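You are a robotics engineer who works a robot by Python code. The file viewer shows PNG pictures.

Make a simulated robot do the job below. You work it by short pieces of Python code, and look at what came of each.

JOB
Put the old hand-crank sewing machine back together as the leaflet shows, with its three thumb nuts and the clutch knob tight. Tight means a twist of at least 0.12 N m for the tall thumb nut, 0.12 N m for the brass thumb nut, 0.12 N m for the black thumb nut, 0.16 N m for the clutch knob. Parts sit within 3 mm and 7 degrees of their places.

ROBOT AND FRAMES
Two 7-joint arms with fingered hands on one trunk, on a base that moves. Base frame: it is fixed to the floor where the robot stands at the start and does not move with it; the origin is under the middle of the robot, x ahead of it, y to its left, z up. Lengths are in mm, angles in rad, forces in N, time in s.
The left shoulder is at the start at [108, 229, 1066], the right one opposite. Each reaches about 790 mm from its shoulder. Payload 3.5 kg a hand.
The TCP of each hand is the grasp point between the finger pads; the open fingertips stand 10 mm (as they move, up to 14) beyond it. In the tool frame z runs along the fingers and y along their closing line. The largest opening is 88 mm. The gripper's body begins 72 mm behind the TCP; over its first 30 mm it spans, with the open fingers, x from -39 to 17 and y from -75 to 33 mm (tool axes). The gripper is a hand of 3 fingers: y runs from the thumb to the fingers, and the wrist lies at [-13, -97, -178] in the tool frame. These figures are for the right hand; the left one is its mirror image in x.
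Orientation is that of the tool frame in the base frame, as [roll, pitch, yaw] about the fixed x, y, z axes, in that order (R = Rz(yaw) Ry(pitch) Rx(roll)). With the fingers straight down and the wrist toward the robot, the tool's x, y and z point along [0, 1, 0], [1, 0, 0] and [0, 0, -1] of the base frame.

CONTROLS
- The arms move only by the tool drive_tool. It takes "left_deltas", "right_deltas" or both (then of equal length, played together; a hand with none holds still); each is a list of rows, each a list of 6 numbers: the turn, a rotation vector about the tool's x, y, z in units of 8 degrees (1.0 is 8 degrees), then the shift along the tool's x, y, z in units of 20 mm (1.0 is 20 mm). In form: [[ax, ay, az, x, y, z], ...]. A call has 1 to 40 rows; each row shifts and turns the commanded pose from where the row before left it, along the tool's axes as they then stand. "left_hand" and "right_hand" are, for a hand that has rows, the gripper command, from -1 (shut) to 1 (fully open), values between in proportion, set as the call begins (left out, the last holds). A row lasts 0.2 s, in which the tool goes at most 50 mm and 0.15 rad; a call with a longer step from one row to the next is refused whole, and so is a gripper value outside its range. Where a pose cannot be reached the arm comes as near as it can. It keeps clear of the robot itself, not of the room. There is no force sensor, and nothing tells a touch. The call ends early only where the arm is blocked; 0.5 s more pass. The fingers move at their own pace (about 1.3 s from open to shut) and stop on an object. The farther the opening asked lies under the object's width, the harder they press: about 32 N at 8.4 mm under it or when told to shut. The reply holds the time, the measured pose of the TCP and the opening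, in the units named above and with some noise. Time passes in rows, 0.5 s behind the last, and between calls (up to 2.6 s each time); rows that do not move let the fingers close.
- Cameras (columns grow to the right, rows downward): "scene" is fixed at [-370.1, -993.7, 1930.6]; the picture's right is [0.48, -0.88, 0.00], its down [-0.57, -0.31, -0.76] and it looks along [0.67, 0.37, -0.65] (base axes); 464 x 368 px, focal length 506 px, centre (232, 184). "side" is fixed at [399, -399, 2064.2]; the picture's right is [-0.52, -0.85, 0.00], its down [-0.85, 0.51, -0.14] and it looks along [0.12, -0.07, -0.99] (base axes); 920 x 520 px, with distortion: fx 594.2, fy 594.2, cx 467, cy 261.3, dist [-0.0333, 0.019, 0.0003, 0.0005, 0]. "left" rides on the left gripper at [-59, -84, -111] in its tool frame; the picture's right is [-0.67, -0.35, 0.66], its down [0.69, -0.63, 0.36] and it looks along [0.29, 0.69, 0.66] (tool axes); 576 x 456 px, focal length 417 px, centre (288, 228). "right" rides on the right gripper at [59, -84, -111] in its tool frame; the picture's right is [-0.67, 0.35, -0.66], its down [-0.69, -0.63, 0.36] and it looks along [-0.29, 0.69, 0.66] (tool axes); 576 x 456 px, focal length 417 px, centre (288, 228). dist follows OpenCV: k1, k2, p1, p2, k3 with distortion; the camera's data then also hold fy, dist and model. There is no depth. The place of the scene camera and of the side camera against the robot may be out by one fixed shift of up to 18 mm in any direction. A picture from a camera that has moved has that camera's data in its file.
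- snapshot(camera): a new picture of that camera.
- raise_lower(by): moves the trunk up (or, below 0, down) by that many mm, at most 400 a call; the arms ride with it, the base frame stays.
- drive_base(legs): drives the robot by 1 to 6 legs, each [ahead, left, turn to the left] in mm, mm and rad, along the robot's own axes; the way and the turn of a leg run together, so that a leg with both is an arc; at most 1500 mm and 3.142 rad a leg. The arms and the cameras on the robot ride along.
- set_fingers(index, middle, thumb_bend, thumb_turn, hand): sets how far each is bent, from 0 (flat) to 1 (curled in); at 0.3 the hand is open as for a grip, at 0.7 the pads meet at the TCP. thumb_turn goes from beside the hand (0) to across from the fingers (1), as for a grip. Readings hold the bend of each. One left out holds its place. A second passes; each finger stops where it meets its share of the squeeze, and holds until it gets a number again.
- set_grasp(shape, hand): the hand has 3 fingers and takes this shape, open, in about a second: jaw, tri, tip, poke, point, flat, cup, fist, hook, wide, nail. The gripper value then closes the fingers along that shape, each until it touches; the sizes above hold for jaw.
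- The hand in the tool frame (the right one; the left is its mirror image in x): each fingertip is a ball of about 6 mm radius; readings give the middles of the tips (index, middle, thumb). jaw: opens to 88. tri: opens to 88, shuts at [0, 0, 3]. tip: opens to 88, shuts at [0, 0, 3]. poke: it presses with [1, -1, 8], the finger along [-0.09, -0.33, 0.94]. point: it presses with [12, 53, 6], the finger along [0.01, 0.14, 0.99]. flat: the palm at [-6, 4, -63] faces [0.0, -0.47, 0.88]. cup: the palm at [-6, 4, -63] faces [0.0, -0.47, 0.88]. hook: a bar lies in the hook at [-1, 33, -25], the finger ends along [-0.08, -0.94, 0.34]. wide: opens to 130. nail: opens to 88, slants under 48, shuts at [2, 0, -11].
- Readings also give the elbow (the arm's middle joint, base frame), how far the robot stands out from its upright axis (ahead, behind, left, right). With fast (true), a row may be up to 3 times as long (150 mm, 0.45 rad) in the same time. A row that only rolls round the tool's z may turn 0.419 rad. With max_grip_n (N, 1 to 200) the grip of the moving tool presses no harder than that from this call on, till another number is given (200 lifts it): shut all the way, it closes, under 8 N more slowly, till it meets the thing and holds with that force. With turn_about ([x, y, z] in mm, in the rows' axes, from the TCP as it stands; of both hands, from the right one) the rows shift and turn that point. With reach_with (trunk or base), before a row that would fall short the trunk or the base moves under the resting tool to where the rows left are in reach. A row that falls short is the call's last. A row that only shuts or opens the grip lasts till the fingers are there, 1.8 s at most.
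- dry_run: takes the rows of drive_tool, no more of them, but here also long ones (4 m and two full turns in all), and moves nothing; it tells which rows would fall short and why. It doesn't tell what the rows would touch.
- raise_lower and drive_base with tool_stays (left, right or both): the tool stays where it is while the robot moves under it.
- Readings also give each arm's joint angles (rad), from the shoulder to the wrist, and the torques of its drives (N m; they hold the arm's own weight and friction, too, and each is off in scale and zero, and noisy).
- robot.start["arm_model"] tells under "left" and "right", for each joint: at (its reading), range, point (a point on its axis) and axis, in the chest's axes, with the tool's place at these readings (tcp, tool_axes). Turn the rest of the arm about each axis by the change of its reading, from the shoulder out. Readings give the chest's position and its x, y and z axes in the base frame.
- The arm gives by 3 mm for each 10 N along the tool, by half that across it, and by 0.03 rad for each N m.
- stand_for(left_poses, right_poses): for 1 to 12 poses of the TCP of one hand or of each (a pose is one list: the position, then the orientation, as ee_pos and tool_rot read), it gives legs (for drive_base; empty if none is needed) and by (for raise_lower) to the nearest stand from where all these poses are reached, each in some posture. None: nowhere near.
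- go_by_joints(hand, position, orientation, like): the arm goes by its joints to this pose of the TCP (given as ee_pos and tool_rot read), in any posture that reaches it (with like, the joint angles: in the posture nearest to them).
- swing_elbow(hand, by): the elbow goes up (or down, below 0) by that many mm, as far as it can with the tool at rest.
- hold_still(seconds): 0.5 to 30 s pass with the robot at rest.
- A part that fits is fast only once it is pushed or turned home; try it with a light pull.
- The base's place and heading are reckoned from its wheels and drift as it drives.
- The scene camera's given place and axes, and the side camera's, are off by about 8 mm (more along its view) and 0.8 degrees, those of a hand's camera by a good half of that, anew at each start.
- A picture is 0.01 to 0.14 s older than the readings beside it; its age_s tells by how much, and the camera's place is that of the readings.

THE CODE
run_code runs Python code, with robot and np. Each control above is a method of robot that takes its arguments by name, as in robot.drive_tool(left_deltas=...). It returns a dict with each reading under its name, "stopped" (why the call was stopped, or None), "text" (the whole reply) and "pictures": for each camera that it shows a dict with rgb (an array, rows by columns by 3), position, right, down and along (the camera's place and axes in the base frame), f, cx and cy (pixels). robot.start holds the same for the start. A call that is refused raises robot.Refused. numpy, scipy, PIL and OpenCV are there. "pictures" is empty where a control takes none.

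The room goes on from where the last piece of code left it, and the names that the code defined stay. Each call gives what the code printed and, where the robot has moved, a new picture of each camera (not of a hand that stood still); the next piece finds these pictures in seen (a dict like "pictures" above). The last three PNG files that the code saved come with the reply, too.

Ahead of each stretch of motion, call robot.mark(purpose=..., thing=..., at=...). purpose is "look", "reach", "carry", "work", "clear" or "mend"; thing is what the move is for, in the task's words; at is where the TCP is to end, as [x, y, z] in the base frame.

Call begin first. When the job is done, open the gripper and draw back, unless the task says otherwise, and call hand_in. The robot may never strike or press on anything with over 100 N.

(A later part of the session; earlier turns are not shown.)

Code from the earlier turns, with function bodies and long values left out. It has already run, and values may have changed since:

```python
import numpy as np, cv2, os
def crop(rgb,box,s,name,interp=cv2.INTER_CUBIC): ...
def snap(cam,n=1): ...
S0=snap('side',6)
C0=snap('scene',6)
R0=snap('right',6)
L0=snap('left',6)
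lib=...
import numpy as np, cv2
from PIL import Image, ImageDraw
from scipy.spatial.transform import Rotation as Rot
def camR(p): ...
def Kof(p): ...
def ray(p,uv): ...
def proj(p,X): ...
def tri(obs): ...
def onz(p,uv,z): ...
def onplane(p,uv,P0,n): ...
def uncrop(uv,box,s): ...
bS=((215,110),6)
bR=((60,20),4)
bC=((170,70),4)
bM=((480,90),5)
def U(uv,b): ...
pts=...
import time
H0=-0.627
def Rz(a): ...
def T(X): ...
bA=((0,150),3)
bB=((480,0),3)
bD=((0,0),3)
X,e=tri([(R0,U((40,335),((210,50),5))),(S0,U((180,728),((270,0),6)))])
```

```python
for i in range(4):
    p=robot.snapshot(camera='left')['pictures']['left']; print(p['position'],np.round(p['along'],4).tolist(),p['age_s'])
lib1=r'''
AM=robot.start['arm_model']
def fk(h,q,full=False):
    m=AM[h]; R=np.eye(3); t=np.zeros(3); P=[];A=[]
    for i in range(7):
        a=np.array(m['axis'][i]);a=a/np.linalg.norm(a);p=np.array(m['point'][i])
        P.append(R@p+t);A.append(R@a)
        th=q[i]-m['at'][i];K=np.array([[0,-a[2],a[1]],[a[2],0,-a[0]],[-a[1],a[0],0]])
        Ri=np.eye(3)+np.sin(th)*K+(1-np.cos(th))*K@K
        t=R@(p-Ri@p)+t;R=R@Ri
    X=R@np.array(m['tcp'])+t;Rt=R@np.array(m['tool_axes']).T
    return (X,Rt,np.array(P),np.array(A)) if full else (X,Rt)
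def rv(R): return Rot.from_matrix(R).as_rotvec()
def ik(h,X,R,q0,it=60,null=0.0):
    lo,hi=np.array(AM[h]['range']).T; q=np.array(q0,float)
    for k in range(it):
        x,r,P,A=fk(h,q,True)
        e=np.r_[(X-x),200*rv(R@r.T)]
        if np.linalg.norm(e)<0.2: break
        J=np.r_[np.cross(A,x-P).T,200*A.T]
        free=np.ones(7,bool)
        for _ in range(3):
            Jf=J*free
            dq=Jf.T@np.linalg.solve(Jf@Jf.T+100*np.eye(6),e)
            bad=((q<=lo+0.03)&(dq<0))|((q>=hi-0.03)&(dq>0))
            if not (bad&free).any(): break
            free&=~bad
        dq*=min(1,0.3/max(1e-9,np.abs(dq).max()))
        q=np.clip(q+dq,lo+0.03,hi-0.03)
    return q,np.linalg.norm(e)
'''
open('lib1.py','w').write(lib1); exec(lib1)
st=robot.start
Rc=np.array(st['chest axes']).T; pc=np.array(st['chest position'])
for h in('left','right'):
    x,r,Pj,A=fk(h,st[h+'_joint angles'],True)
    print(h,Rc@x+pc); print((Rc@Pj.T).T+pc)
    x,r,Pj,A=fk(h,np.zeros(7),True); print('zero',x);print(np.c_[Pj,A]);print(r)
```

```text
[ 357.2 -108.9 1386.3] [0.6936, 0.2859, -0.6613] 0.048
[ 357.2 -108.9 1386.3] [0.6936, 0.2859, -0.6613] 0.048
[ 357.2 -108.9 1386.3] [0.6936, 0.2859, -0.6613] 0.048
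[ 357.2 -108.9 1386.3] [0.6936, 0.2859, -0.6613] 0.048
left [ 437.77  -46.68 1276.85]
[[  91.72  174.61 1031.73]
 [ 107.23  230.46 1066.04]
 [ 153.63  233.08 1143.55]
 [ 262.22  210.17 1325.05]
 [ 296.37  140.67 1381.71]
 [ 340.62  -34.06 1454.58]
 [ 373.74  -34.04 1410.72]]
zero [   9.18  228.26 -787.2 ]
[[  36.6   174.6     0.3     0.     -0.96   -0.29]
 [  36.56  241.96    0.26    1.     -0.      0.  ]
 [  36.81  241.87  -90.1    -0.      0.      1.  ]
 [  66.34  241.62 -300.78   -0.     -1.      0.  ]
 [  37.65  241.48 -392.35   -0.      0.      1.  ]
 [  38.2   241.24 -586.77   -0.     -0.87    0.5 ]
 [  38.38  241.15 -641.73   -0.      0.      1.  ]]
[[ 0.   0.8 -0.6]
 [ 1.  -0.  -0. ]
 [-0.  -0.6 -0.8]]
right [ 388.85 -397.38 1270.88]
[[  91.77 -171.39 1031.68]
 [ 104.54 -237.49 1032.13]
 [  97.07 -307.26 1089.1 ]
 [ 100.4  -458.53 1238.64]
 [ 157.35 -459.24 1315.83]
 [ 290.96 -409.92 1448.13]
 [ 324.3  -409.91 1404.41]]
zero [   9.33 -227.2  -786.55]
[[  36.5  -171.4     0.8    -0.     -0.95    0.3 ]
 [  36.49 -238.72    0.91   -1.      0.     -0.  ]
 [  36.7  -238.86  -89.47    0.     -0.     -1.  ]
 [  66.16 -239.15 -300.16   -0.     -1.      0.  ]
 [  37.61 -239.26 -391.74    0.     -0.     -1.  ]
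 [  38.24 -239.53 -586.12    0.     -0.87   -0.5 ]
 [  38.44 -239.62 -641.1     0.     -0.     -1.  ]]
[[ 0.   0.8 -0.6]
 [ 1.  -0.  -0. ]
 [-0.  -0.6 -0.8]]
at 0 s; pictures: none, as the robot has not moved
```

```python
lib2=r'''
R0d=np.array([[0,1,0],[1,0,0],[0,0,-1.]]).T
def Rx(a): return Rot.from_euler('x',a).as_matrix()
def Ry(a): return Rot.from_euler('y',a).as_matrix()
def Rz(a): return Rot.from_euler('z',a).as_matrix()
D=np.pi/180
def down(yaw): return Rz(yaw*D)@R0d
def axes(z,y):
    z=np.array(z,float);z/=np.linalg.norm(z);y=np.array(y,float);y-=z*(y@z);y/=np.linalg.norm(y)
    return np.array([np.cross(y,z),y,z]).T
def sols(h,X,R,pc,Rc,n=24,seed=0):
    rng=np.random.default_rng(seed);lo,hi=np.array(AM[h]['range']).T;out=[]
    Xc=Rc.T@(np.array(X,float)-pc);Rr=Rc.T@R
    for k in range(n):
        q0=lo+(hi-lo)*(0.15+0.7*rng.random(7))
        q,e=ik(h,Xc,Rr,q0,40)
        if e<1:
            P=fk(h,q,True)[2]; out.append((np.minimum(q-lo,hi-q).min(),q,Rc@P[3]+pc,Rc@P[5]+pc))
    out.sort(key=lambda s:-s[0]); return out
'''
open('lib2.py','w').write(lib2); exec(lib2)
def wrist(h,X,R): return np.array(X)+R@np.array([13 if h=='left' else -13,-97,-178])
key={'left':[('bobbin',(795,455,790),down(0)),('slide',(975,415,790),down(0)),('disc2',(960,-20,785),down(-20)),('cav',(890,-185,850),down(-30)),
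 ('top0',(965,-211,1095),down(0)),('top-90',(965,-211,1095),down(-90)),('top+30',(965,-211,1095),down(30)),
 ('tens up',(890,-261,1031),axes((1,0,0),(0,0,1))),('tens r',(890,-261,1031),axes((1,0,0),(0,-1,0))),('tens dn',(890,-261,1031),axes((1,0,0),(0,0,-1))),
 ('face up',(950,-160,1020),axes((0,-1,0),(0,0,1))),('face fw',(950,-160,1020),axes((0,-1,0),(1,0,0))),('face dn',(950,-160,1020),axes((0,-1,0),(0,0,-1))),('spool',(953,-395,1150),down(-45))],
 'right':[('wheel',(891,152,810),down(45)),('washer',(854,267,785),down(60)),('spool',(884,376,800),down(70)),('pin',(975,135,820),down(45)),('spoolp',(953,-395,1150),down(0)),
 ('shaft fw',(951,-560,1039),axes((0,1,0),(1,0,0))),('shaft up',(951,-560,1039),axes((0,1,0),(0,0,1))),('shaft dn',(951,-560,1039),axes((0,1,0),(0,0,-1))),
 ('tens up',(890,-261,1031),axes((1,0,0),(0,0,1))),('tens l',(890,-261,1031),axes((1,0,0),(0,1,0))),('top0',(965,-211,1095),down(0))]}
for (ub,vb,dz,ds) in [(460,-80,0,108),(460,-80,120,70),(480,-150,120,70)]:
    print('stand',ub,vb,dz)
    for h in key:
        sh=np.array([ub+ds,vb+(229 if h=='left' else -229),1066+dz])
        print('  ',h,[(n,int(np.linalg.norm(wrist(h,X,R)-sh))) for n,X,R in key[h]])
def toB(X,R): 
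    return list(Rz(H0)@np.array(X,float))+list(Rot.from_matrix(Rz(H0)@R).as_euler('xyz'))
r=robot.stand_for(left_poses=[toB(X,R) for n,X,R in key['left'][:12]],right_poses=[toB(X,R) for n,X,R in key['right'] if n not in('spool',)])
print(r['text'])
```

```text
stand 460 -80 0
   left [('bobbin', 358), ('slide', 428), ('disc2', 345), ('cav', 369), ('top0', 503), ('top-90', 529), ('top+30', 542), ('tens up', 442), ('tens r', 345), ('tens dn', 451), ('face up', 440), ('face fw', 319), ('face dn', 394), ('spool', 626)]
   right [('wheel', 471), ('washer', 555), ('spool', 664), ('pin', 509), ('spoolp', 401), ('shaft fw', 517), ('shaft up', 596), ('shaft dn', 570), ('tens up', 198), ('tens l', 153), ('top0', 374)]
stand 460 -80 120
   left [('bobbin', 421), ('slide', 496), ('disc2', 427), ('cav', 424), ('top0', 492), ('top-90', 526), ('top+30', 532), ('tens up', 504), ('tens r', 388), ('tens dn', 464), ('face up', 523), ('face fw', 391), ('face dn', 433), ('spool', 608)]
   right [('wheel', 526), ('washer', 606), ('spool', 708), ('pin', 564), ('spoolp', 369), ('shaft fw', 560), ('shaft up', 657), ('shaft dn', 594), ('tens up', 312), ('tens l', 235), ('top0', 359)]
stand 480 -150 120
   left [('bobbin', 469), ('slide', 526), ('disc2', 396), ('cav', 368), ('top0', 430), ('top-90', 477), ('top+30', 468), ('tens up', 443), ('tens r', 324), ('tens dn', 392), ('face up', 493), ('face fw', 357), ('face dn', 397), ('spool', 543)]
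   right [('wheel', 569), ('washer', 655), ('spool', 758), ('pin', 599), ('spoolp', 338), ('shaft fw', 496), ('shaft up', 599), ('shaft dn', 530), ('tens up', 317), ('tens l', 216), ('top0', 364)]
solution.py:74: UserWarning: Gimbal lock detected. Setting third angle to zero since it is not possible to uniquely determine all angles.
legs: None
by: None
at 0 s; pictures: scene, side
```

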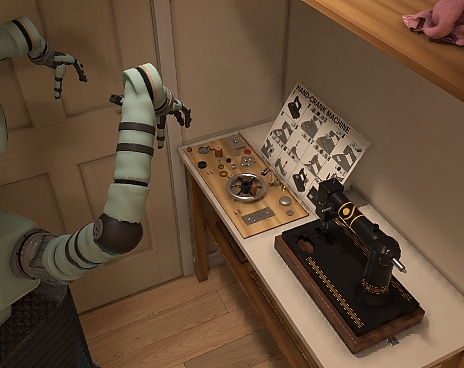

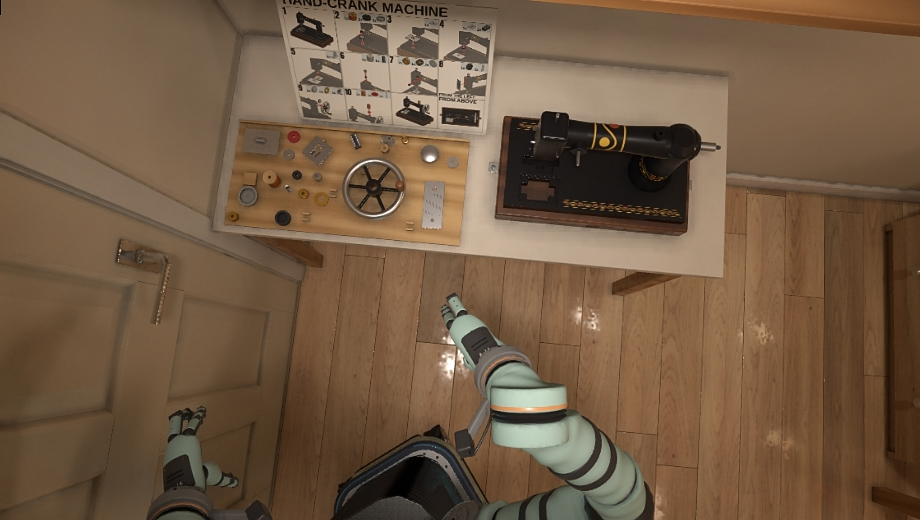

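```python
t0=time.time()
ub,vb=450,-100
pcT=np.array([ub,vb,0])+pc
for h in key:
    for n,X,R in key[h]:
        s=sols(h,X,R,pcT,Rc,n=20)
        if s:
            m,q,e,w=s[0]; print(h,n,len(s),'m%.2f'%m,q,'elb',e.round(),'elb z range',int(min(a[2][2] for a in s)),int(max(a[2][2] for a in s)))
        else: print(h,n,'none')
print(time.time()-t0)
```

```text
left bobbin 18 m0.54 [-0.5   1.03  0.8   1.97  1.7  -1.23  0.2 ] elb [419. 405. 943.] elb z range 768 1222
left slide 16 m0.87 [ 0.3   1.65 -0.28  1.65  1.68 -0.77  0.43] elb [ 601.  439. 1044.] elb z range 805 1184
left disc2 10 m0.43 [ 0.69  0.03 -0.2   2.09  0.89 -2.26  0.92] elb [690. 120. 763.] elb z range 761 1097
left cav 10 m0.48 [ 2.22  0.55 -1.76  2.03  1.36 -1.18  2.03] elb [ 848.  125. 1165.] elb z range 800 1164
left top0 7 m0.55 [ 2.42  0.45 -1.33  1.33 -2.29  1.96 -2.37] elb [ 813.   79. 1223.] elb z range 1113 1311
left top-90 10 m0.60 [ 1.98  0.35 -0.64  1.12  2.26 -1.95  0.31] elb [ 861.   90. 1108.] elb z range 1048 1292
left top+30 5 m0.41 [ 2.52  0.27 -1.46  1.06  2.44 -2.3   2.6 ] elb [ 789.   22. 1230.] elb z range 1189 1261
left tens up 14 m0.27 [ 1.2  -0.13 -1.19  1.72  1.12  1.89 -2.64] elb [766.  20. 848.] elb z range 786 1188
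left tens r 8 m0.37 [ 2.24  0.35 -1.57  2.15  0.77 -1.88  1.04] elb [ 842.   65. 1159.] elb z range 801 1159
left tens dn 2 m0.09 [ 2.09  0.03 -1.12  1.66  2.04 -2.77 -0.11] elb [ 828.  -12. 1098.] elb z range 1097 1283
left face up 17 m0.84 [ 0.97  0.46 -0.55  1.68 -0.41  0.75  1.16] elb [773. 215. 835.] elb z range 785 1056
left face fw 11 m0.32 [ 0.98  0.57 -0.56  2.2   0.68 -0.86  2.31] elb [774. 245. 850.] elb z range 784 1141
left face dn 16 m0.66 [ 1.39  0.69 -0.57  1.86 -1.94  1.49 -0.7 ] elb [839. 241. 965.] elb z range 896 1283
left spool none
right wheel 13 m0.47 [ 1.99  0.07 -1.54  1.39 -2.4   1.14 -2.26] elb [ 841. -204. 1060.] elb z range 858 1184
right washer none
right spool none
right pin 12 m0.49 [ 2.14  0.09 -1.78  1.15 -1.89  0.79 -2.42] elb [ 836. -200. 1098.] elb z range 889 1160
right spoolp 15 m0.33 [-0.82  2.24  1.82  1.65  2.28 -1.91  1.3 ] elb [ 667. -567. 1182.] elb z range 1099 1284
right shaft fw 12 m0.67 [ 1.68  1.9  -1.88  1.33  0.1   1.53  2.3 ] elb [ 608. -623. 1120.] elb z range 874 1163
right shaft up 10 m0.28 [ 0.93  1.09 -0.02  0.61 -1.03  2.58  0.9 ] elb [ 730. -571.  949.] elb z range 936 995
right shaft dn 11 m0.27 [ 1.63  1.64 -1.38  0.86 -2.59 -2.49  2.36] elb [ 686. -603. 1110.] elb z range 1059 1161
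right tens up none
right tens l none
right top0 7 m0.51 [ 2.26  1.16 -1.27  1.91 -2.22  1.91 -2.5 ] elb [ 777. -487. 1204.] elb z range 1101 1305
11.017724514007568
at 0 s; pictures: none, as the robot has not moved
```

```python
lib3=r'''
import pickle,warnings
warnings.filterwarnings('ignore')
H0=-0.627
RWB=Rz(-H0)   # base -> W (table) frame
ST={}; LOG=[]; PICS=[]
def toW(p):
    q=dict(p)
    for k in('position','right','down','along'): q[k]=RWB@np.array(p[k],float)
    return q
def upd(r):
    if 'left_ee_pos' in r or 'right_ee_pos' in r:
        ST.update({k:v for k,v in r.items() if k not in('pictures',)}); LOG.append({k:v for k,v in r.items() if k not in('pictures','text')})
    if r.get('stopped'): print('STOPPED:',r['stopped'])
    return r
def pose(h,s=None):
    s=s or ST
    return RWB@np.array(s[h+'_ee_pos'],float),RWB@Rot.from_euler('xyz',s[h+'_tool_rot']).as_matrix()
def chest(): return RWB@np.array(ST['chest position']),RWB@np.array(ST['chest axes']).T
def show(h):
    X,R=pose(h)
    print(h,'t',ST['clock'],'X',X.round(1),'z',R[:,2].round(3).tolist(),'y',R[:,1].round(3).tolist(),'w',ST[h+'_width'],'elb',(RWB@np.array(ST[h+'_elbow'])).round(),'q',np.array(ST[h+'_joint angles']))
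def look(cam,n=3):
    acc=0
    for i in range(n):
        p=robot.snapshot(camera=cam)['pictures'][cam]; acc=acc+p['rgb'].astype(float)
    p=toW(p); p['rgb']=(acc/n).round().astype(np.uint8); p['cam']=cam; p['st']=dict(ST); p['id']=len(PICS); PICS.append(p)
    return p
def mark(purpose,thing,X): robot.mark(purpose=purpose,thing=thing,at=[float(round(a,1)) for a in RWB.T@np.array(X,float)])
def crop(rgb,box,s,name=None,gam=1.0,interp=cv2.INTER_CUBIC):
    x0,y0,x1,y1=box
    im=cv2.resize(np.ascontiguousarray(rgb[y0:y1,x0:x1]),None,fx=s,fy=s,interpolation=interp)
    if gam!=1: im=(255*(im/255.)**gam).astype(np.uint8)
    if name: Image.fromarray(im).save(name)
    return im
'''
open('lib3.py','w').write(lib3); exec(lib3)
upd(robot.start)
d=(RWB.T@np.array([455,-100,0]))[:2]-np.array(ST['robot x, y, heading'][:2]); th=H0
V=np.array([[np.sin(th)/th,-(1-np.cos(th))/th],[(1-np.cos(th))/th,np.sin(th)/th]])
leg=np.linalg.solve(V,d); print(leg)
mark('reach','the parts of the sewing machine on the table',(895,-150,1276))
r=upd(robot.drive_base(legs=[[float(leg[0]),float(leg[1]),th]])); print(r['text'])
show('left');show('right'); print(RWB@np.r_[ST['robot x, y, heading'][:2],0])
```

```text
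[ 408.53 -238.32]
clock: 3.2
left_ee_pos: [632.9, -650.8, 1274.6]
left_tool_rot: [-3.137, -0.003, 0.927]
left_width: 87.7
left_shape: jaw
left_bend: [0.3, 0.3, 0.3, 0.97]
left_fingertips: [[-4.9, 48.6, 1.7], [8.9, 50.5, 2.7], [-0.3, -50.7, 0.9]]
left_joint angles: [2.869, 0.616, -1.494, 1.141, 2.67, -2.155, 1.894]
left_joint torques: [8.3, 6.17, 3.26, -3.41, -0.3, 0.02, 0.07]
left_elbow: [644.0, -332.8, 1322.9]
right_ee_pos: [383.4, -902.3, 1266.1]
right_tool_rot: [-3.139, -0.001, 0.927]
right_width: 87.4
right_shape: jaw
right_bend: [0.3, 0.3, 0.3, 0.97]
right_fingertips: [[4.8, 49.1, 1.9], [-9.1, 50.4, 3.1], [0.7, -49.6, 1.3]]
right_joint angles: [0.653, 2.299, 0.386, 1.391, 2.859, -2.094, 0.969]
right_joint torques: [3.32, 9.13, 3.18, -1.99, 0.01, 0.21, 0.03]
right_elbow: [118.5, -771.9, 1238.9]
trunk travel left (down, up): [-128.0, 327.0]
robot x, y, heading: [309.0, -343.8, -0.648]
stands out: [506.0, 261.0, 287.0, 537.0]
chest position: [355.1, -379.2, 1042.1]
chest axes: [[0.7674, -0.5766, -0.2804], [0.6012, 0.7991, 0.0022], [0.2228, -0.1703, 0.9599]]
left t 3.2 X [ 894.4 -155.7 1274.6] z [-0.005, 0.003, -1.0] y [1.0, -0.017, -0.005] w 87.7 elb [ 717.  108. 1323.] q [ 2.87  0.62 -1.49  1.14  2.67 -2.15  1.89]
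right t 3.2 X [ 839.9 -505.7 1266.1] z [-0.003, 0.001, -1.0] y [1.0, -0.017, -0.003] w 87.4 elb [ 549. -556. 1239.] q [ 0.65  2.3   0.39  1.39  2.86 -2.09  0.97]
[451.94 -97.11   0.  ]
at 3 s; pictures: scene, right, left, side
```

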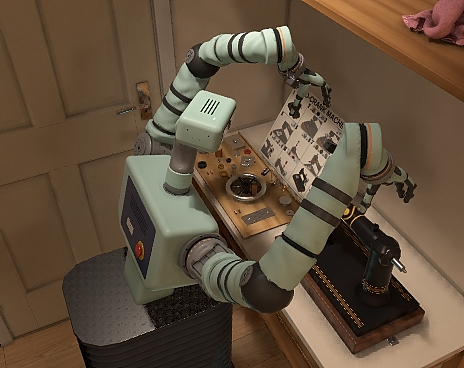

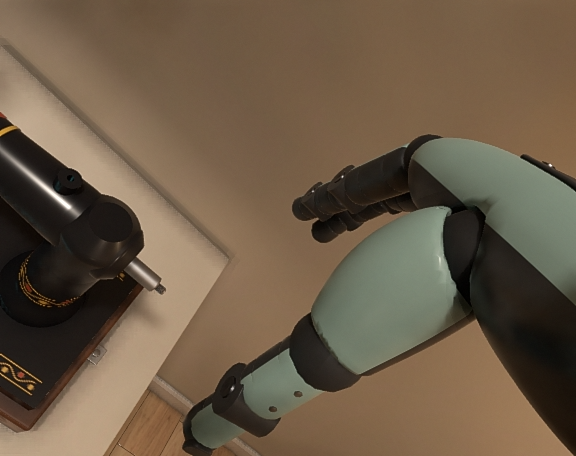

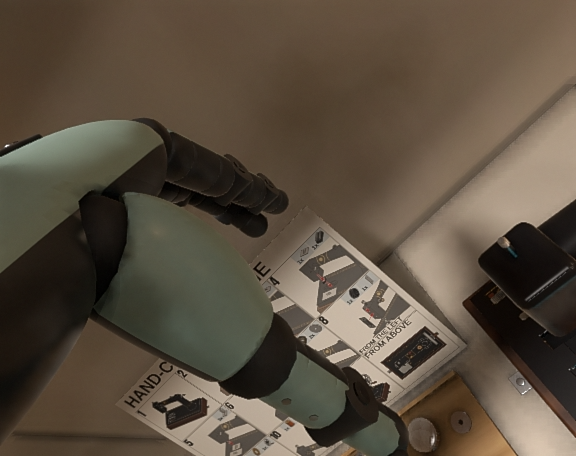

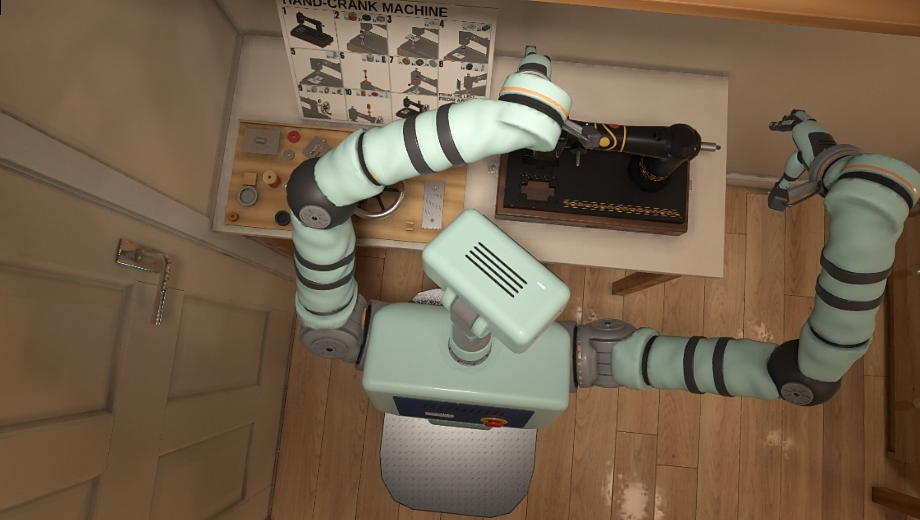

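```python
lib4=r'''
from scipy.spatial.transform import Slerp
from scipy.ndimage import gaussian_filter1d
def path(X0,R0,wps,v=34.,blend=12.,ease=True,wrot=330.):
    Xs=[np.array(X0,float)]+[np.array(w[0],float) for w in wps]; Rs=[R0]
    for w in wps: Rs.append(w[1] if w[1] is not None else Rs[-1])
    seg=[max(np.linalg.norm(Xs[i+1]-Xs[i]),wrot*np.linalg.norm(rv(Rs[i+1]@Rs[i].T)),1e-3) for i in range(len(wps))]
    s=np.r_[0,np.cumsum(seg)];L=s[-1]
    n=max(1,int(np.ceil(L/v+(2 if ease and L>v else 0))))
    w=np.ones(n)
    if ease and n>=3:
        w[0]=w[-1]=0.3
        if n>=5: w[1]=w[-2]=0.7
    t=np.cumsum(w)/w.sum()*L; t=np.clip(t,0,L)
    sl=Slerp(s,Rot.from_matrix(np.array(Rs)))
    Xs=np.array(Xs); out=[]
    for ti in t:
        b=min(blend,ti,L-ti); tt=np.clip(ti+b*np.linspace(-1,1,9),0,L)
        X=np.array([np.interp(tt,s,Xs[:,k]).mean() for k in range(3)])
        out.append((X,sl(tt).mean().as_matrix()))
    return out
def rows_of(X0,R0,P):
    rows=[];X,R=X0,R0
    for Xn,Rn in P:
        rows.append([float(a) for a in np.r_[rv(R.T@Rn)/(8*D),R.T@(Xn-X)/20]]);X,R=Xn,Rn
    return rows
def plan(h,wps,**k):
    X0,R0=pose(h); return rows_of(X0,R0,path(X0,R0,wps,**k))
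def drive(h,rows,grip=None,**k):
    r=None
    for i in range(0,len(rows),40):
        a={h+'_deltas':rows[i:i+40]}
        if grip is not None and i==0: a[h+'_hand']=float(grip)
        r=upd(robot.drive_tool(**a,**k))
        if r.get('stopped'): break
    return r
def move(h,wps,grip=None,v=34.,blend=12.,ease=True,quiet=False,**k):
    r=drive(h,plan(h,wps,v=v,blend=blend,ease=ease),grip,**k)
    X,R=pose(h);Xt=np.array(wps[-1][0],float);Rt=[w[1] for w in wps if w[1] is not None]
    if not quiet:
        show(h); print('   err',(X-Xt).round(1),(rv(R@Rt[-1].T)/D).round(1) if Rt else '')
    return r
def dry(h,wps,**k):
    rows=plan(h,wps,**k)
    r=robot.dry_run(**{h+'_deltas':rows[:40]}); print(len(rows),r['text'][:600]); return r
def gv(w,wmax=88.): return float(np.clip(2*w/wmax-1,-1,1))
'''
open('lib4.py','w').write(lib4); exec(lib4)
La=look('left'); Ra=look('right')
r=dry('left',[((880,-50,1040),down(-10)),((930,130,1000),down(0)),((930,330,980),down(0)),((845,435,860),down(0))])
print(r.keys())
mark('reach','the shuttle race (grey ring), reading the leaflet on the way',(880,-50,1040))
r=move('left',[((880,-50,1040),down(-10))])
print(r['text'])
```

```text
27 every row is in reach
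left fingertips at the last pose, as now bent (base frame): [[977.0, -174.0, 858.0], [986.0, -164.0, 857.0], [899.0, -112.0, 858.0]]
dict_keys(['stopped', 'text', 'every row is in reach', 'left fingertips at the last pose, as now bent (base frame)', 'pictures'])
left t 5.7 X [ 879.2  -47.2 1040.8] z [-0.001, -0.002, -1.0] y [0.985, -0.175, -0.001] w 87.7 elb [ 789.  271. 1217.] q [ 2.31  1.1  -1.28  2.25  2.12 -1.8   2.11]
   err [-0.8  2.8  0.8] [-0.1  0.1 -0.1]
clock: 5.7
left_ee_pos: [684.3, -554.1, 1040.8]
left_tool_rot: [-3.141, 0.002, 0.768]
left_width: 87.7
left_shape: jaw
left_bend: [0.3, 0.3, 0.3, 0.97]
left_fingertips: [[-4.9, 48.6, 1.7], [8.9, 50.5, 2.7], [-0.3, -50.7, 0.9]]
left_joint angles: [2.307, 1.103, -1.281, 2.253, 2.124, -1.805, 2.114]
left_joint torques: [9.04, 1.35, 4.95, -3.34, -0.36, -0.11, 0.0]
left_elbow: [797.8, -242.8, 1217.0]
right_ee_pos: [382.7, -900.4, 1267.6]
right_tool_rot: [-3.141, 0.001, 0.929]
right_width: 87.4
right_shape: jaw
right_bend: [0.3, 0.3, 0.3, 0.97]
right_fingertips: [[4.8, 49.1, 1.9], [-9.1, 50.4, 3.1], [0.7, -49.6, 1.3]]
right_joint angles: [0.656, 2.299, 0.384, 1.391, 2.859, -2.098, 0.969]
right_joint torques: [2.97, 8.68, 3.3, -2.05, -0.07, 0.28, 0.05]
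right_elbow: [114.4, -770.5, 1239.8]
left joints allow a turn about the tool's z of: [1.92, -1.222]
trunk travel left (down, up): [-128.0, 327.0]
robot x, y, heading: [308.9, -343.6, -0.646]
stands out: [491.0, 262.0, 429.0, 535.0]
chest position: [355.7, -377.2, 1041.2]
chest axes: [[0.7673, -0.5768, -0.2801], [0.6011, 0.7992, 0.0009], [0.2233, -0.169, 0.96]]
at 6 s; pictures: scene, left, side
```

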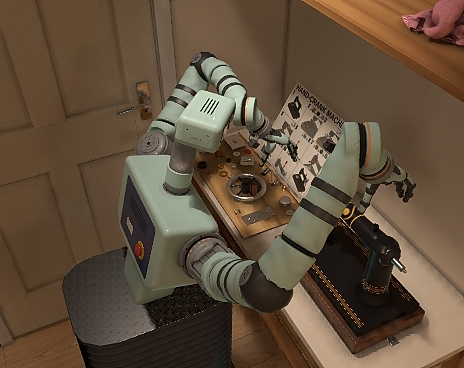

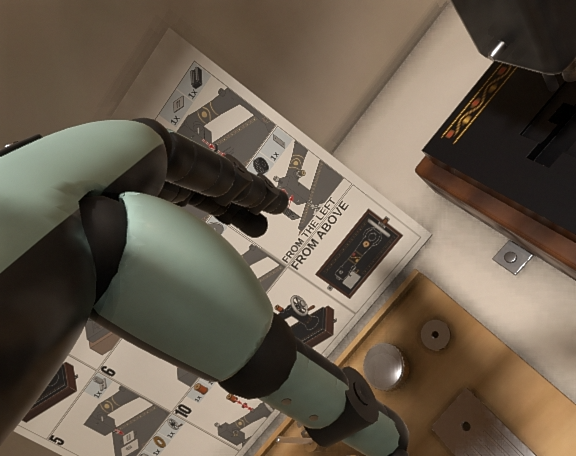

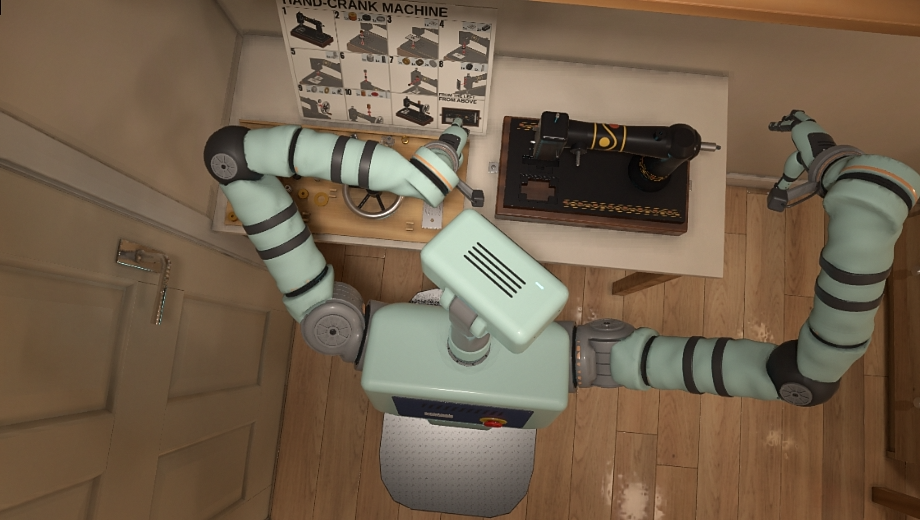

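```python
Lb=look('left')
mark('reach','the shuttle race (grey ring), reading the leaflet on the way',(950,150,990))
r=move('left',[((950,150,990),down(-10))])
Lc=look('left',4)
def rect(p,O,ex,ey,w,h,s,gam=1.0):
    gx,gy=np.meshgrid(np.arange(int(w*s))/s,np.arange(int(h*s))/s)
    X=np.array(O,float)+gx[...,None]*np.array(ex,float)+gy[...,None]*np.array(ey,float)
    uv=proj(p,X.reshape(-1,3)).reshape(gx.shape+(2,)).astype(np.float32)
    im=cv2.remap(p['rgb'],uv[...,0],uv[...,1],cv2.INTER_CUBIC)
    return (255*(im/255.)**gam).astype(np.uint8)
def save(im,n): Image.fromarray(im).save(n)
ey=np.array([1040-1175,0,765-1048.]);ey/=np.linalg.norm(ey)
def leaf(p,s=3.4): return rect(p,np.array([1175,350,1048.])-10*ey,(0,-1,0),ey,470,340,s,0.8)
save(leaf(Lc),'a.png')
```

```text
left t 8.5 X [949.5 148.  989.8] z [-0.001, -0.003, -1.0] y [0.985, -0.175, -0.001] w 87.7 elb [ 679.  404. 1140.] q [ 1.83  1.71 -1.17  2.25  1.9  -1.43  1.32]
   err [-0.5 -2.  -0.2] [-0.2  0.1 -0.1]
at 9 s; pictures: scene, left, side, a.png
```

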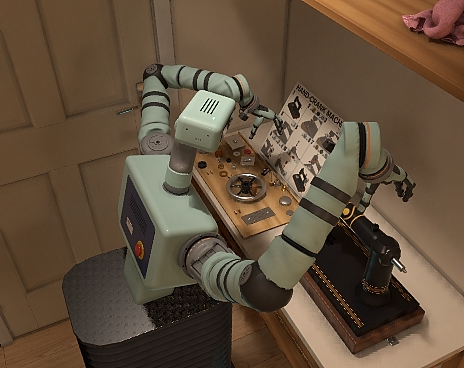

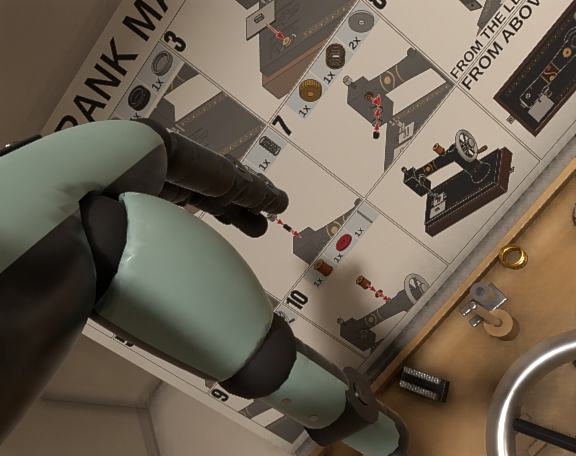

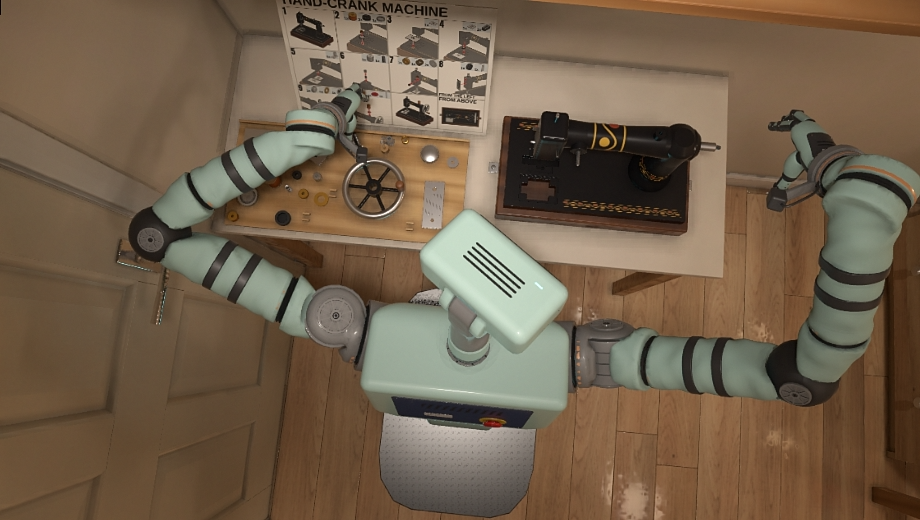

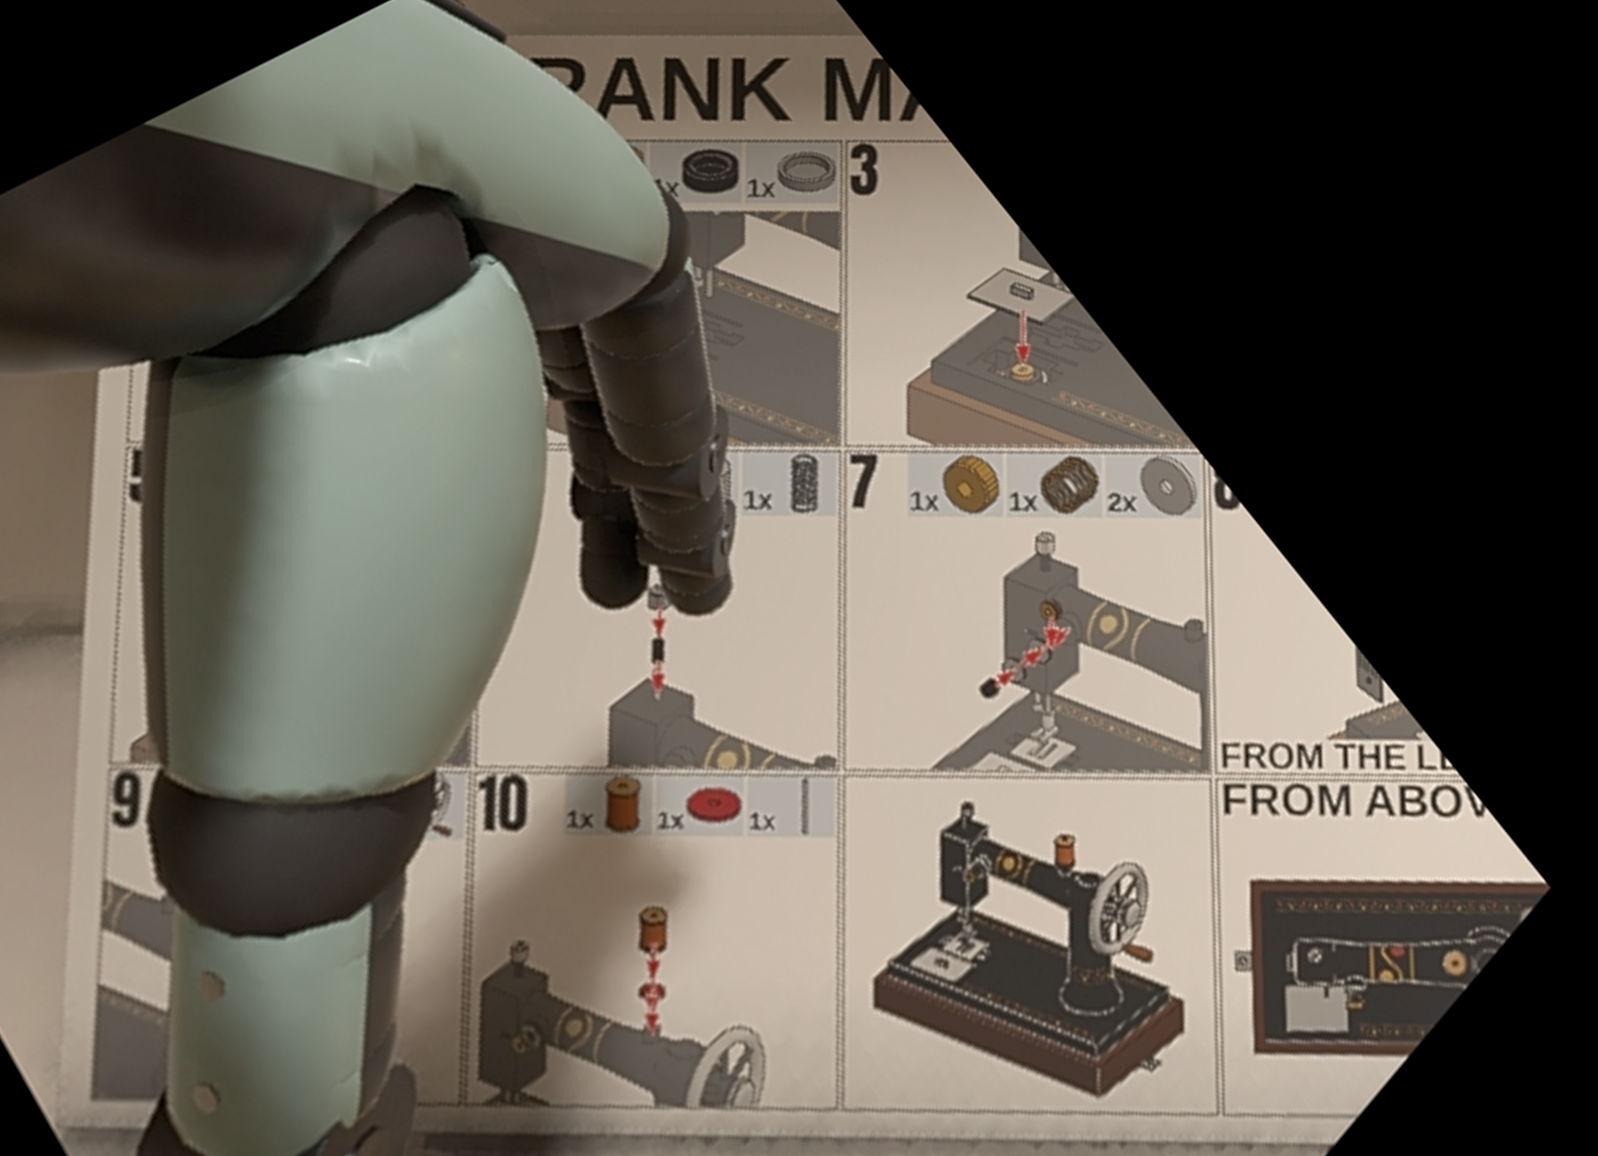

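```python
mark('reach','the shuttle race (grey ring), reading the leaflet on the way',(945,330,1000))
r=move('left',[((945,330,1000),down(5))])
Ld=look('left',4)
save(leaf(Ld),'a.png')
save(rect(Lb,np.array([1175,50,1048.])+10*ey,(0,-1,0),ey,170,300,4.5,0.75),'b.png')
```

```text
left t 10.5 X [ 945.   331.8 1001.6] z [0.001, -0.002, -1.0] y [0.996, 0.085, 0.001] w 87.7 elb [ 571.  422. 1146.] q [ 1.68  2.08 -1.2   2.02  2.   -1.26  0.9 ]
   err [0.  1.8 1.6] [-0.1 -0.  -0.1]
at 10 s; pictures: scene, left, side, a.png, b.png
```

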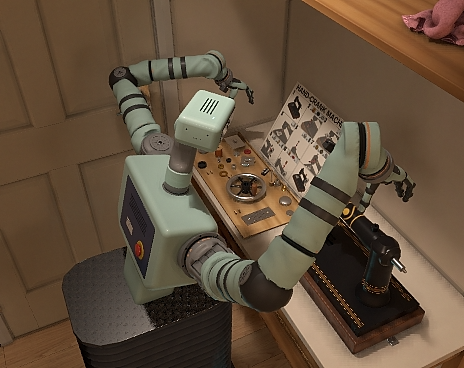

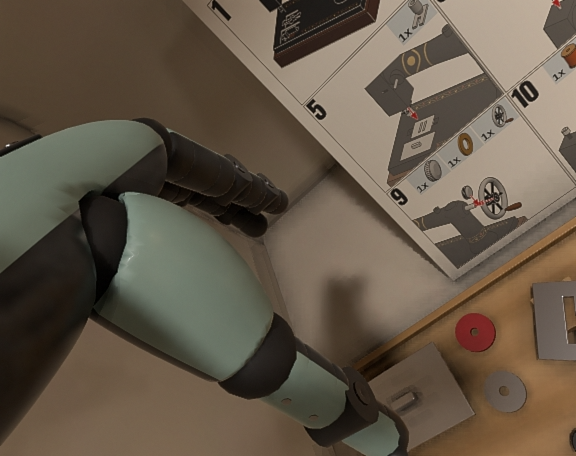

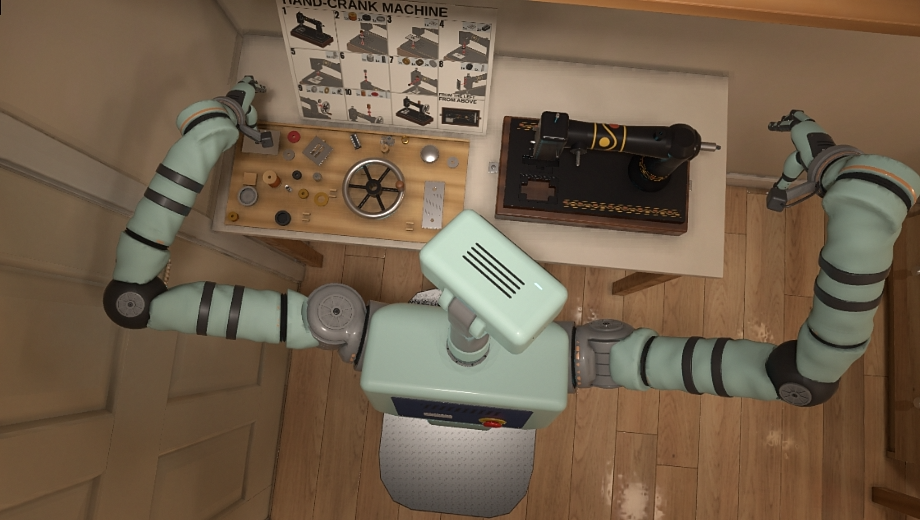

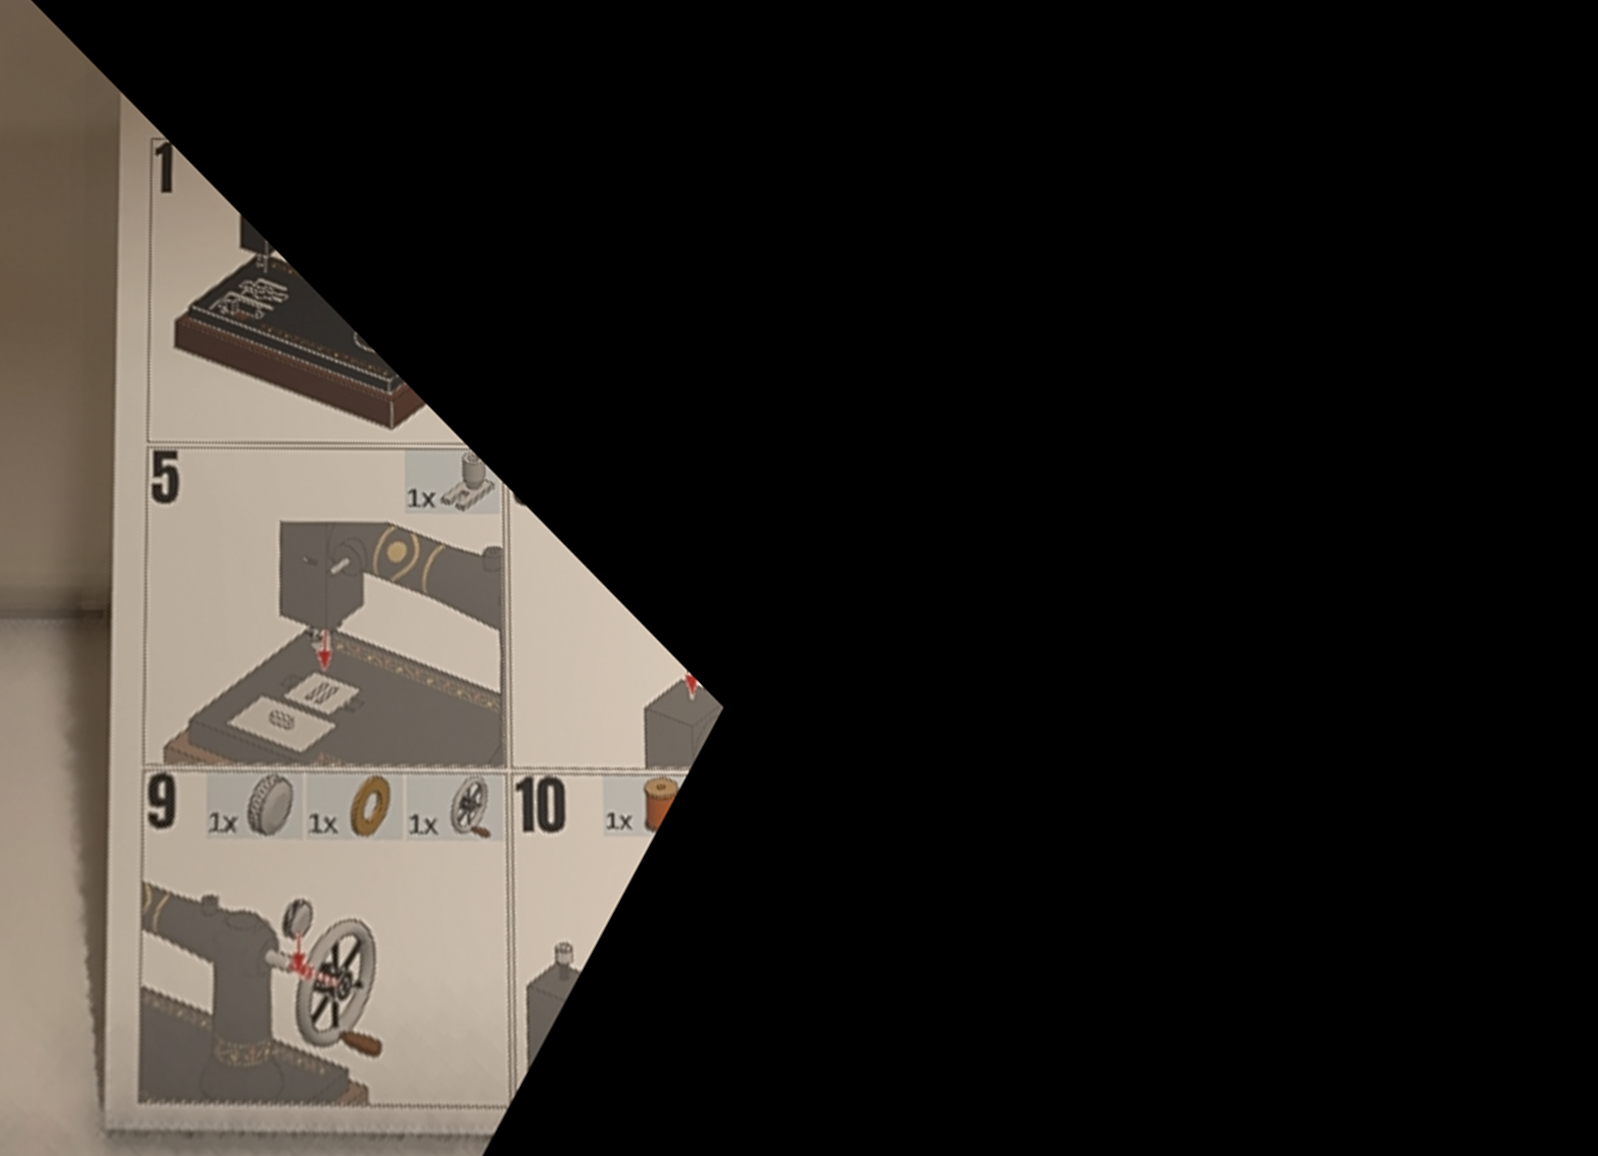

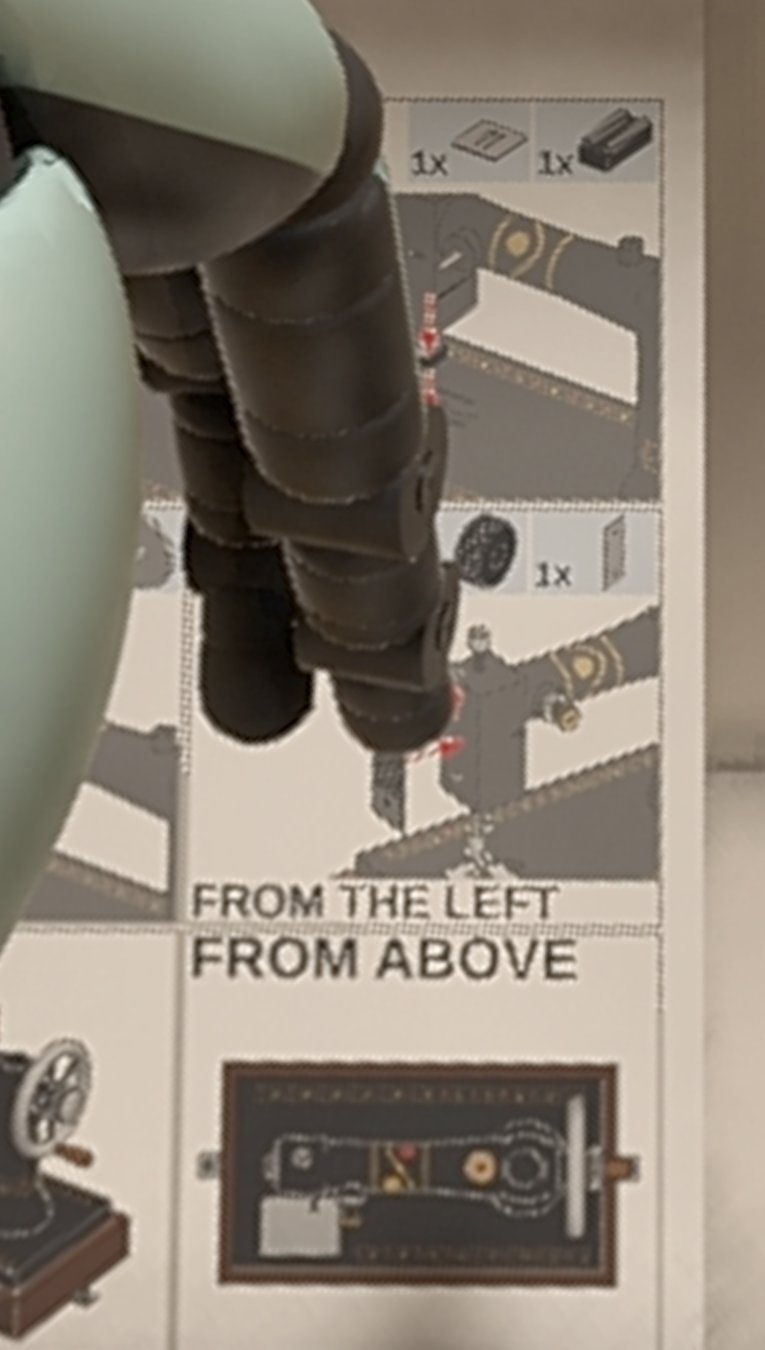

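```python
def simq(h,q,P,pc=None,Rc=None):
    if pc is None: pc,Rc=chest()
    out=[]
    for X,R in P:
        q,e=ik(h,Rc.T@(X-pc),Rc.T@R,q,30); out.append((q,e))
    return out
def elbow(h,q):
    pc,Rc=chest(); return Rc@fk(h,q,True)[2][3]+pc
for a,b in zip(LOG[1:-1],LOG[2:]):
    X0,R0=pose('left',a);X1,R1=pose('left',b)
    o=simq('left',np.array(a['left_joint angles']),path(X0,R0,[(X1,R1)]))
    print(o[-1][0],elbow('left',o[-1][0]).round(),'actual',np.array(b['left_joint angles']),(RWB@np.array(b['left_elbow'])).round())
for p in PICS:
    h=p['cam']; X,R=pose(h,p['st'])
    print(h,(R.T@(p['position']-X)).round(2),(camR(p)@R).round(4).tolist())
for yaw in (0,20,40,60):
    X0,R0=pose('left');o=simq('left',np.array(ST['left_joint angles']),path(X0,R0,[((845,420,870),down(yaw)),((845,425,790),down(yaw))]))
    print(yaw,o[-1],elbow('left',o[-1][0]).round(),wrist('left',(845,425,790),down(yaw)))
for n,uv in dict(race=(197,517),bobbin=(103,637),case=(407,645),block=(212,410),spool=(327,402),slide=(277,185),spring=(438,465)).items():
    print(n,T(onz(S0,U(uv,bS),785)))
```

```text
[ 2.43  1.11 -1.44  2.24  2.09 -1.66  2.04] [ 775.  269. 1237.] actual [ 2.31  1.1  -1.28  2.25  2.12 -1.8   2.11] [ 789.  271. 1217.]
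[ 1.82  1.69 -1.17  2.23  1.89 -1.43  1.32] [ 682.  405. 1138.] actual [ 1.83  1.71 -1.17  2.25  1.9  -1.43  1.32] [ 679.  404. 1140.]
[ 1.73  2.06 -1.24  2.01  1.99 -1.28  0.92] [ 576.  424. 1145.] actual [ 1.68  2.08 -1.2   2.02  2.   -1.26  0.9 ] [ 571.  422. 1146.]
left [ -57.58  -84.33 -109.59] [[-0.6703, -0.3468, 0.6562], [0.6852, -0.6287, 0.3676], [0.285, 0.6961, 0.659]]
right [  59.07  -85.17 -111.62] [[-0.6708, 0.3478, -0.6551], [-0.6852, -0.6286, 0.3679], [-0.2837, 0.6958, 0.6599]]
left [ -58.91  -84.83 -110.33] [[-0.6711, -0.346, 0.6556], [0.6837, -0.6309, 0.3667], [0.2867, 0.6944, 0.66]]
left [ -59.6   -85.53 -111.07] [[-0.6692, -0.3479, 0.6566], [0.686, -0.6289, 0.3661], [0.2856, 0.6954, 0.6594]]
left [ -57.98  -86.21 -109.84] [[-0.6714, -0.3468, 0.6549], [0.6845, -0.6288, 0.3689], [0.2838, 0.696, 0.6595]]
0 (array([ 1.57,  2.24, -1.96,  2.05,  1.66, -0.31,  0.23]), np.float64(0.04163126823984684)) [ 518.  421. 1140.] [748. 438. 968.]
20 (array([ 1.54,  2.23, -1.92,  2.16,  0.98, -0.54,  1.31]), np.float64(0.019409884890664465)) [ 521.  420. 1142.] [749.4  404.04 968.  ]
40 (array([ 1.4 ,  2.17, -1.76,  2.23,  0.94, -0.87,  1.9 ]), np.float64(0.0036464700435374377)) [ 543.  422. 1147.] [762.34 372.61 968.  ]
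60 (array([ 1.28,  2.08, -1.59,  2.24,  1.14, -1.22,  2.3 ]), np.float64(0.0009018609976550811)) [ 570.  425. 1142.] [785.24 347.5  968.  ]
race [850.97 424.26 785.  ]
bobbin [803.15 452.97 785.  ]
case [808.95 340.04 785.  ]
block [892.03 424.22 785.  ]
spool [898.38 381.63 785.  ]
slide [980.61 411.58 785.  ]
spring [877.6  337.16 785.  ]
at 10 s; pictures: none, as the robot has not moved
```

```python
SW=toW(S0);CW=toW(C0);R0W=toW(R0);L0W=toW(L0)
def top(p,u0,u1,v0,v1,z,s,gam=1.0,grid=10,lab=True):
    im=rect(p,(u1,v1,z),(0,-1,0),(-1,0,0),v1-v0,u1-u0,s,gam)
    return gridim(im,v1,u1,s,grid,-1,-1)
def gridim(im,x0,y0,s,grid,sx,sy):
    im=np.ascontiguousarray(im);Hh,Ww=im.shape[:2]
    if not grid: return im
    xs=[x for x in np.arange(-2000,2000,grid) if 0<=(x-x0)*sx*s<Ww]; ys=[y for y in np.arange(-2000,2000,grid) if 0<=(y-y0)*sy*s<Hh]
    for x in xs:
        for y in ys: cv2.circle(im,(int(round((x-x0)*sx*s)),int(round((y-y0)*sy*s))),1,(0,255,255),-1)
    k=max(1,int(np.ceil(45/(grid*s))))
    for x in xs[::k]: cv2.putText(im,str(x),(int((x-x0)*sx*s)-14,12),0,0.42,(0,255,0),1)
    for y in ys[::max(1,k//2)]: cv2.putText(im,str(y),(1,int((y-y0)*sy*s)+4),0,0.42,(0,255,0),1)
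    return im
a=top(SW,840,1010,-260,-120,857,4,0.5);b=top(CW,840,1010,-260,-120,857,4,0.5);c=top(Lb,840,1010,-260,-120,857,4,0.5)
save(np.hstack([a,b,c]),'a.png')
crop(C0['rgb'],(275,170,365,265),9,'b.png',0.55)
```

```text
Traceback (most recent call last):
  File "code15", line 2, in <module>
    SW=toW(S0);CW=toW(C0);R0W=toW(R0);L0W=toW(L0)
                              ~~~^^^^
ValueError: dictionary update sequence element #0 has length 3; 2 is required
at 10 s; pictures: none, as the robot has not moved
```

```python
SW=toW(S0);CW=toW(C0);RsW=toW(robot.start['pictures']['right']);LsW=toW(robot.start['pictures']['left'])
def top(p,u0,u1,v0,v1,z,s,gam=1.0,grid=10,lab=True):
    im=rect(p,(u1,v1,z),(0,-1,0),(-1,0,0),v1-v0,u1-u0,s,gam)
    return gridim(im,v1,u1,s,grid,-1,-1)
def gridim(im,x0,y0,s,grid,sx,sy):
    im=np.ascontiguousarray(im);Hh,Ww=im.shape[:2]
    if not grid: return im
    xs=[x for x in np.arange(-2000,2000,grid) if 0<=(x-x0)*sx*s<Ww]; ys=[y for y in np.arange(-2000,2000,grid) if 0<=(y-y0)*sy*s<Hh]
    for x in xs:
        for y in ys: cv2.circle(im,(int(round((x-x0)*sx*s)),int(round((y-y0)*sy*s))),1,(0,255,255),-1)
    k=max(1,int(np.ceil(45/(grid*s))))
    for x in xs[::k]: cv2.putText(im,str(x),(int((x-x0)*sx*s)-14,12),0,0.42,(0,255,0),1)
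    for y in ys[::max(1,k//2)]: cv2.putText(im,str(y),(1,int((y-y0)*sy*s)+4),0,0.42,(0,255,0),1)
    return im
a=top(SW,840,1010,-260,-120,857,4,0.5);b=top(CW,840,1010,-260,-120,857,4,0.5);c=top(Lb,840,1010,-260,-120,857,4,0.5)
save(np.hstack([a,b,c]),'a.png')
_=crop(C0['rgb'],(275,170,365,265),9,'b.png',0.55)
```

```text
at 10 s; pictures: a.png, b.png
```

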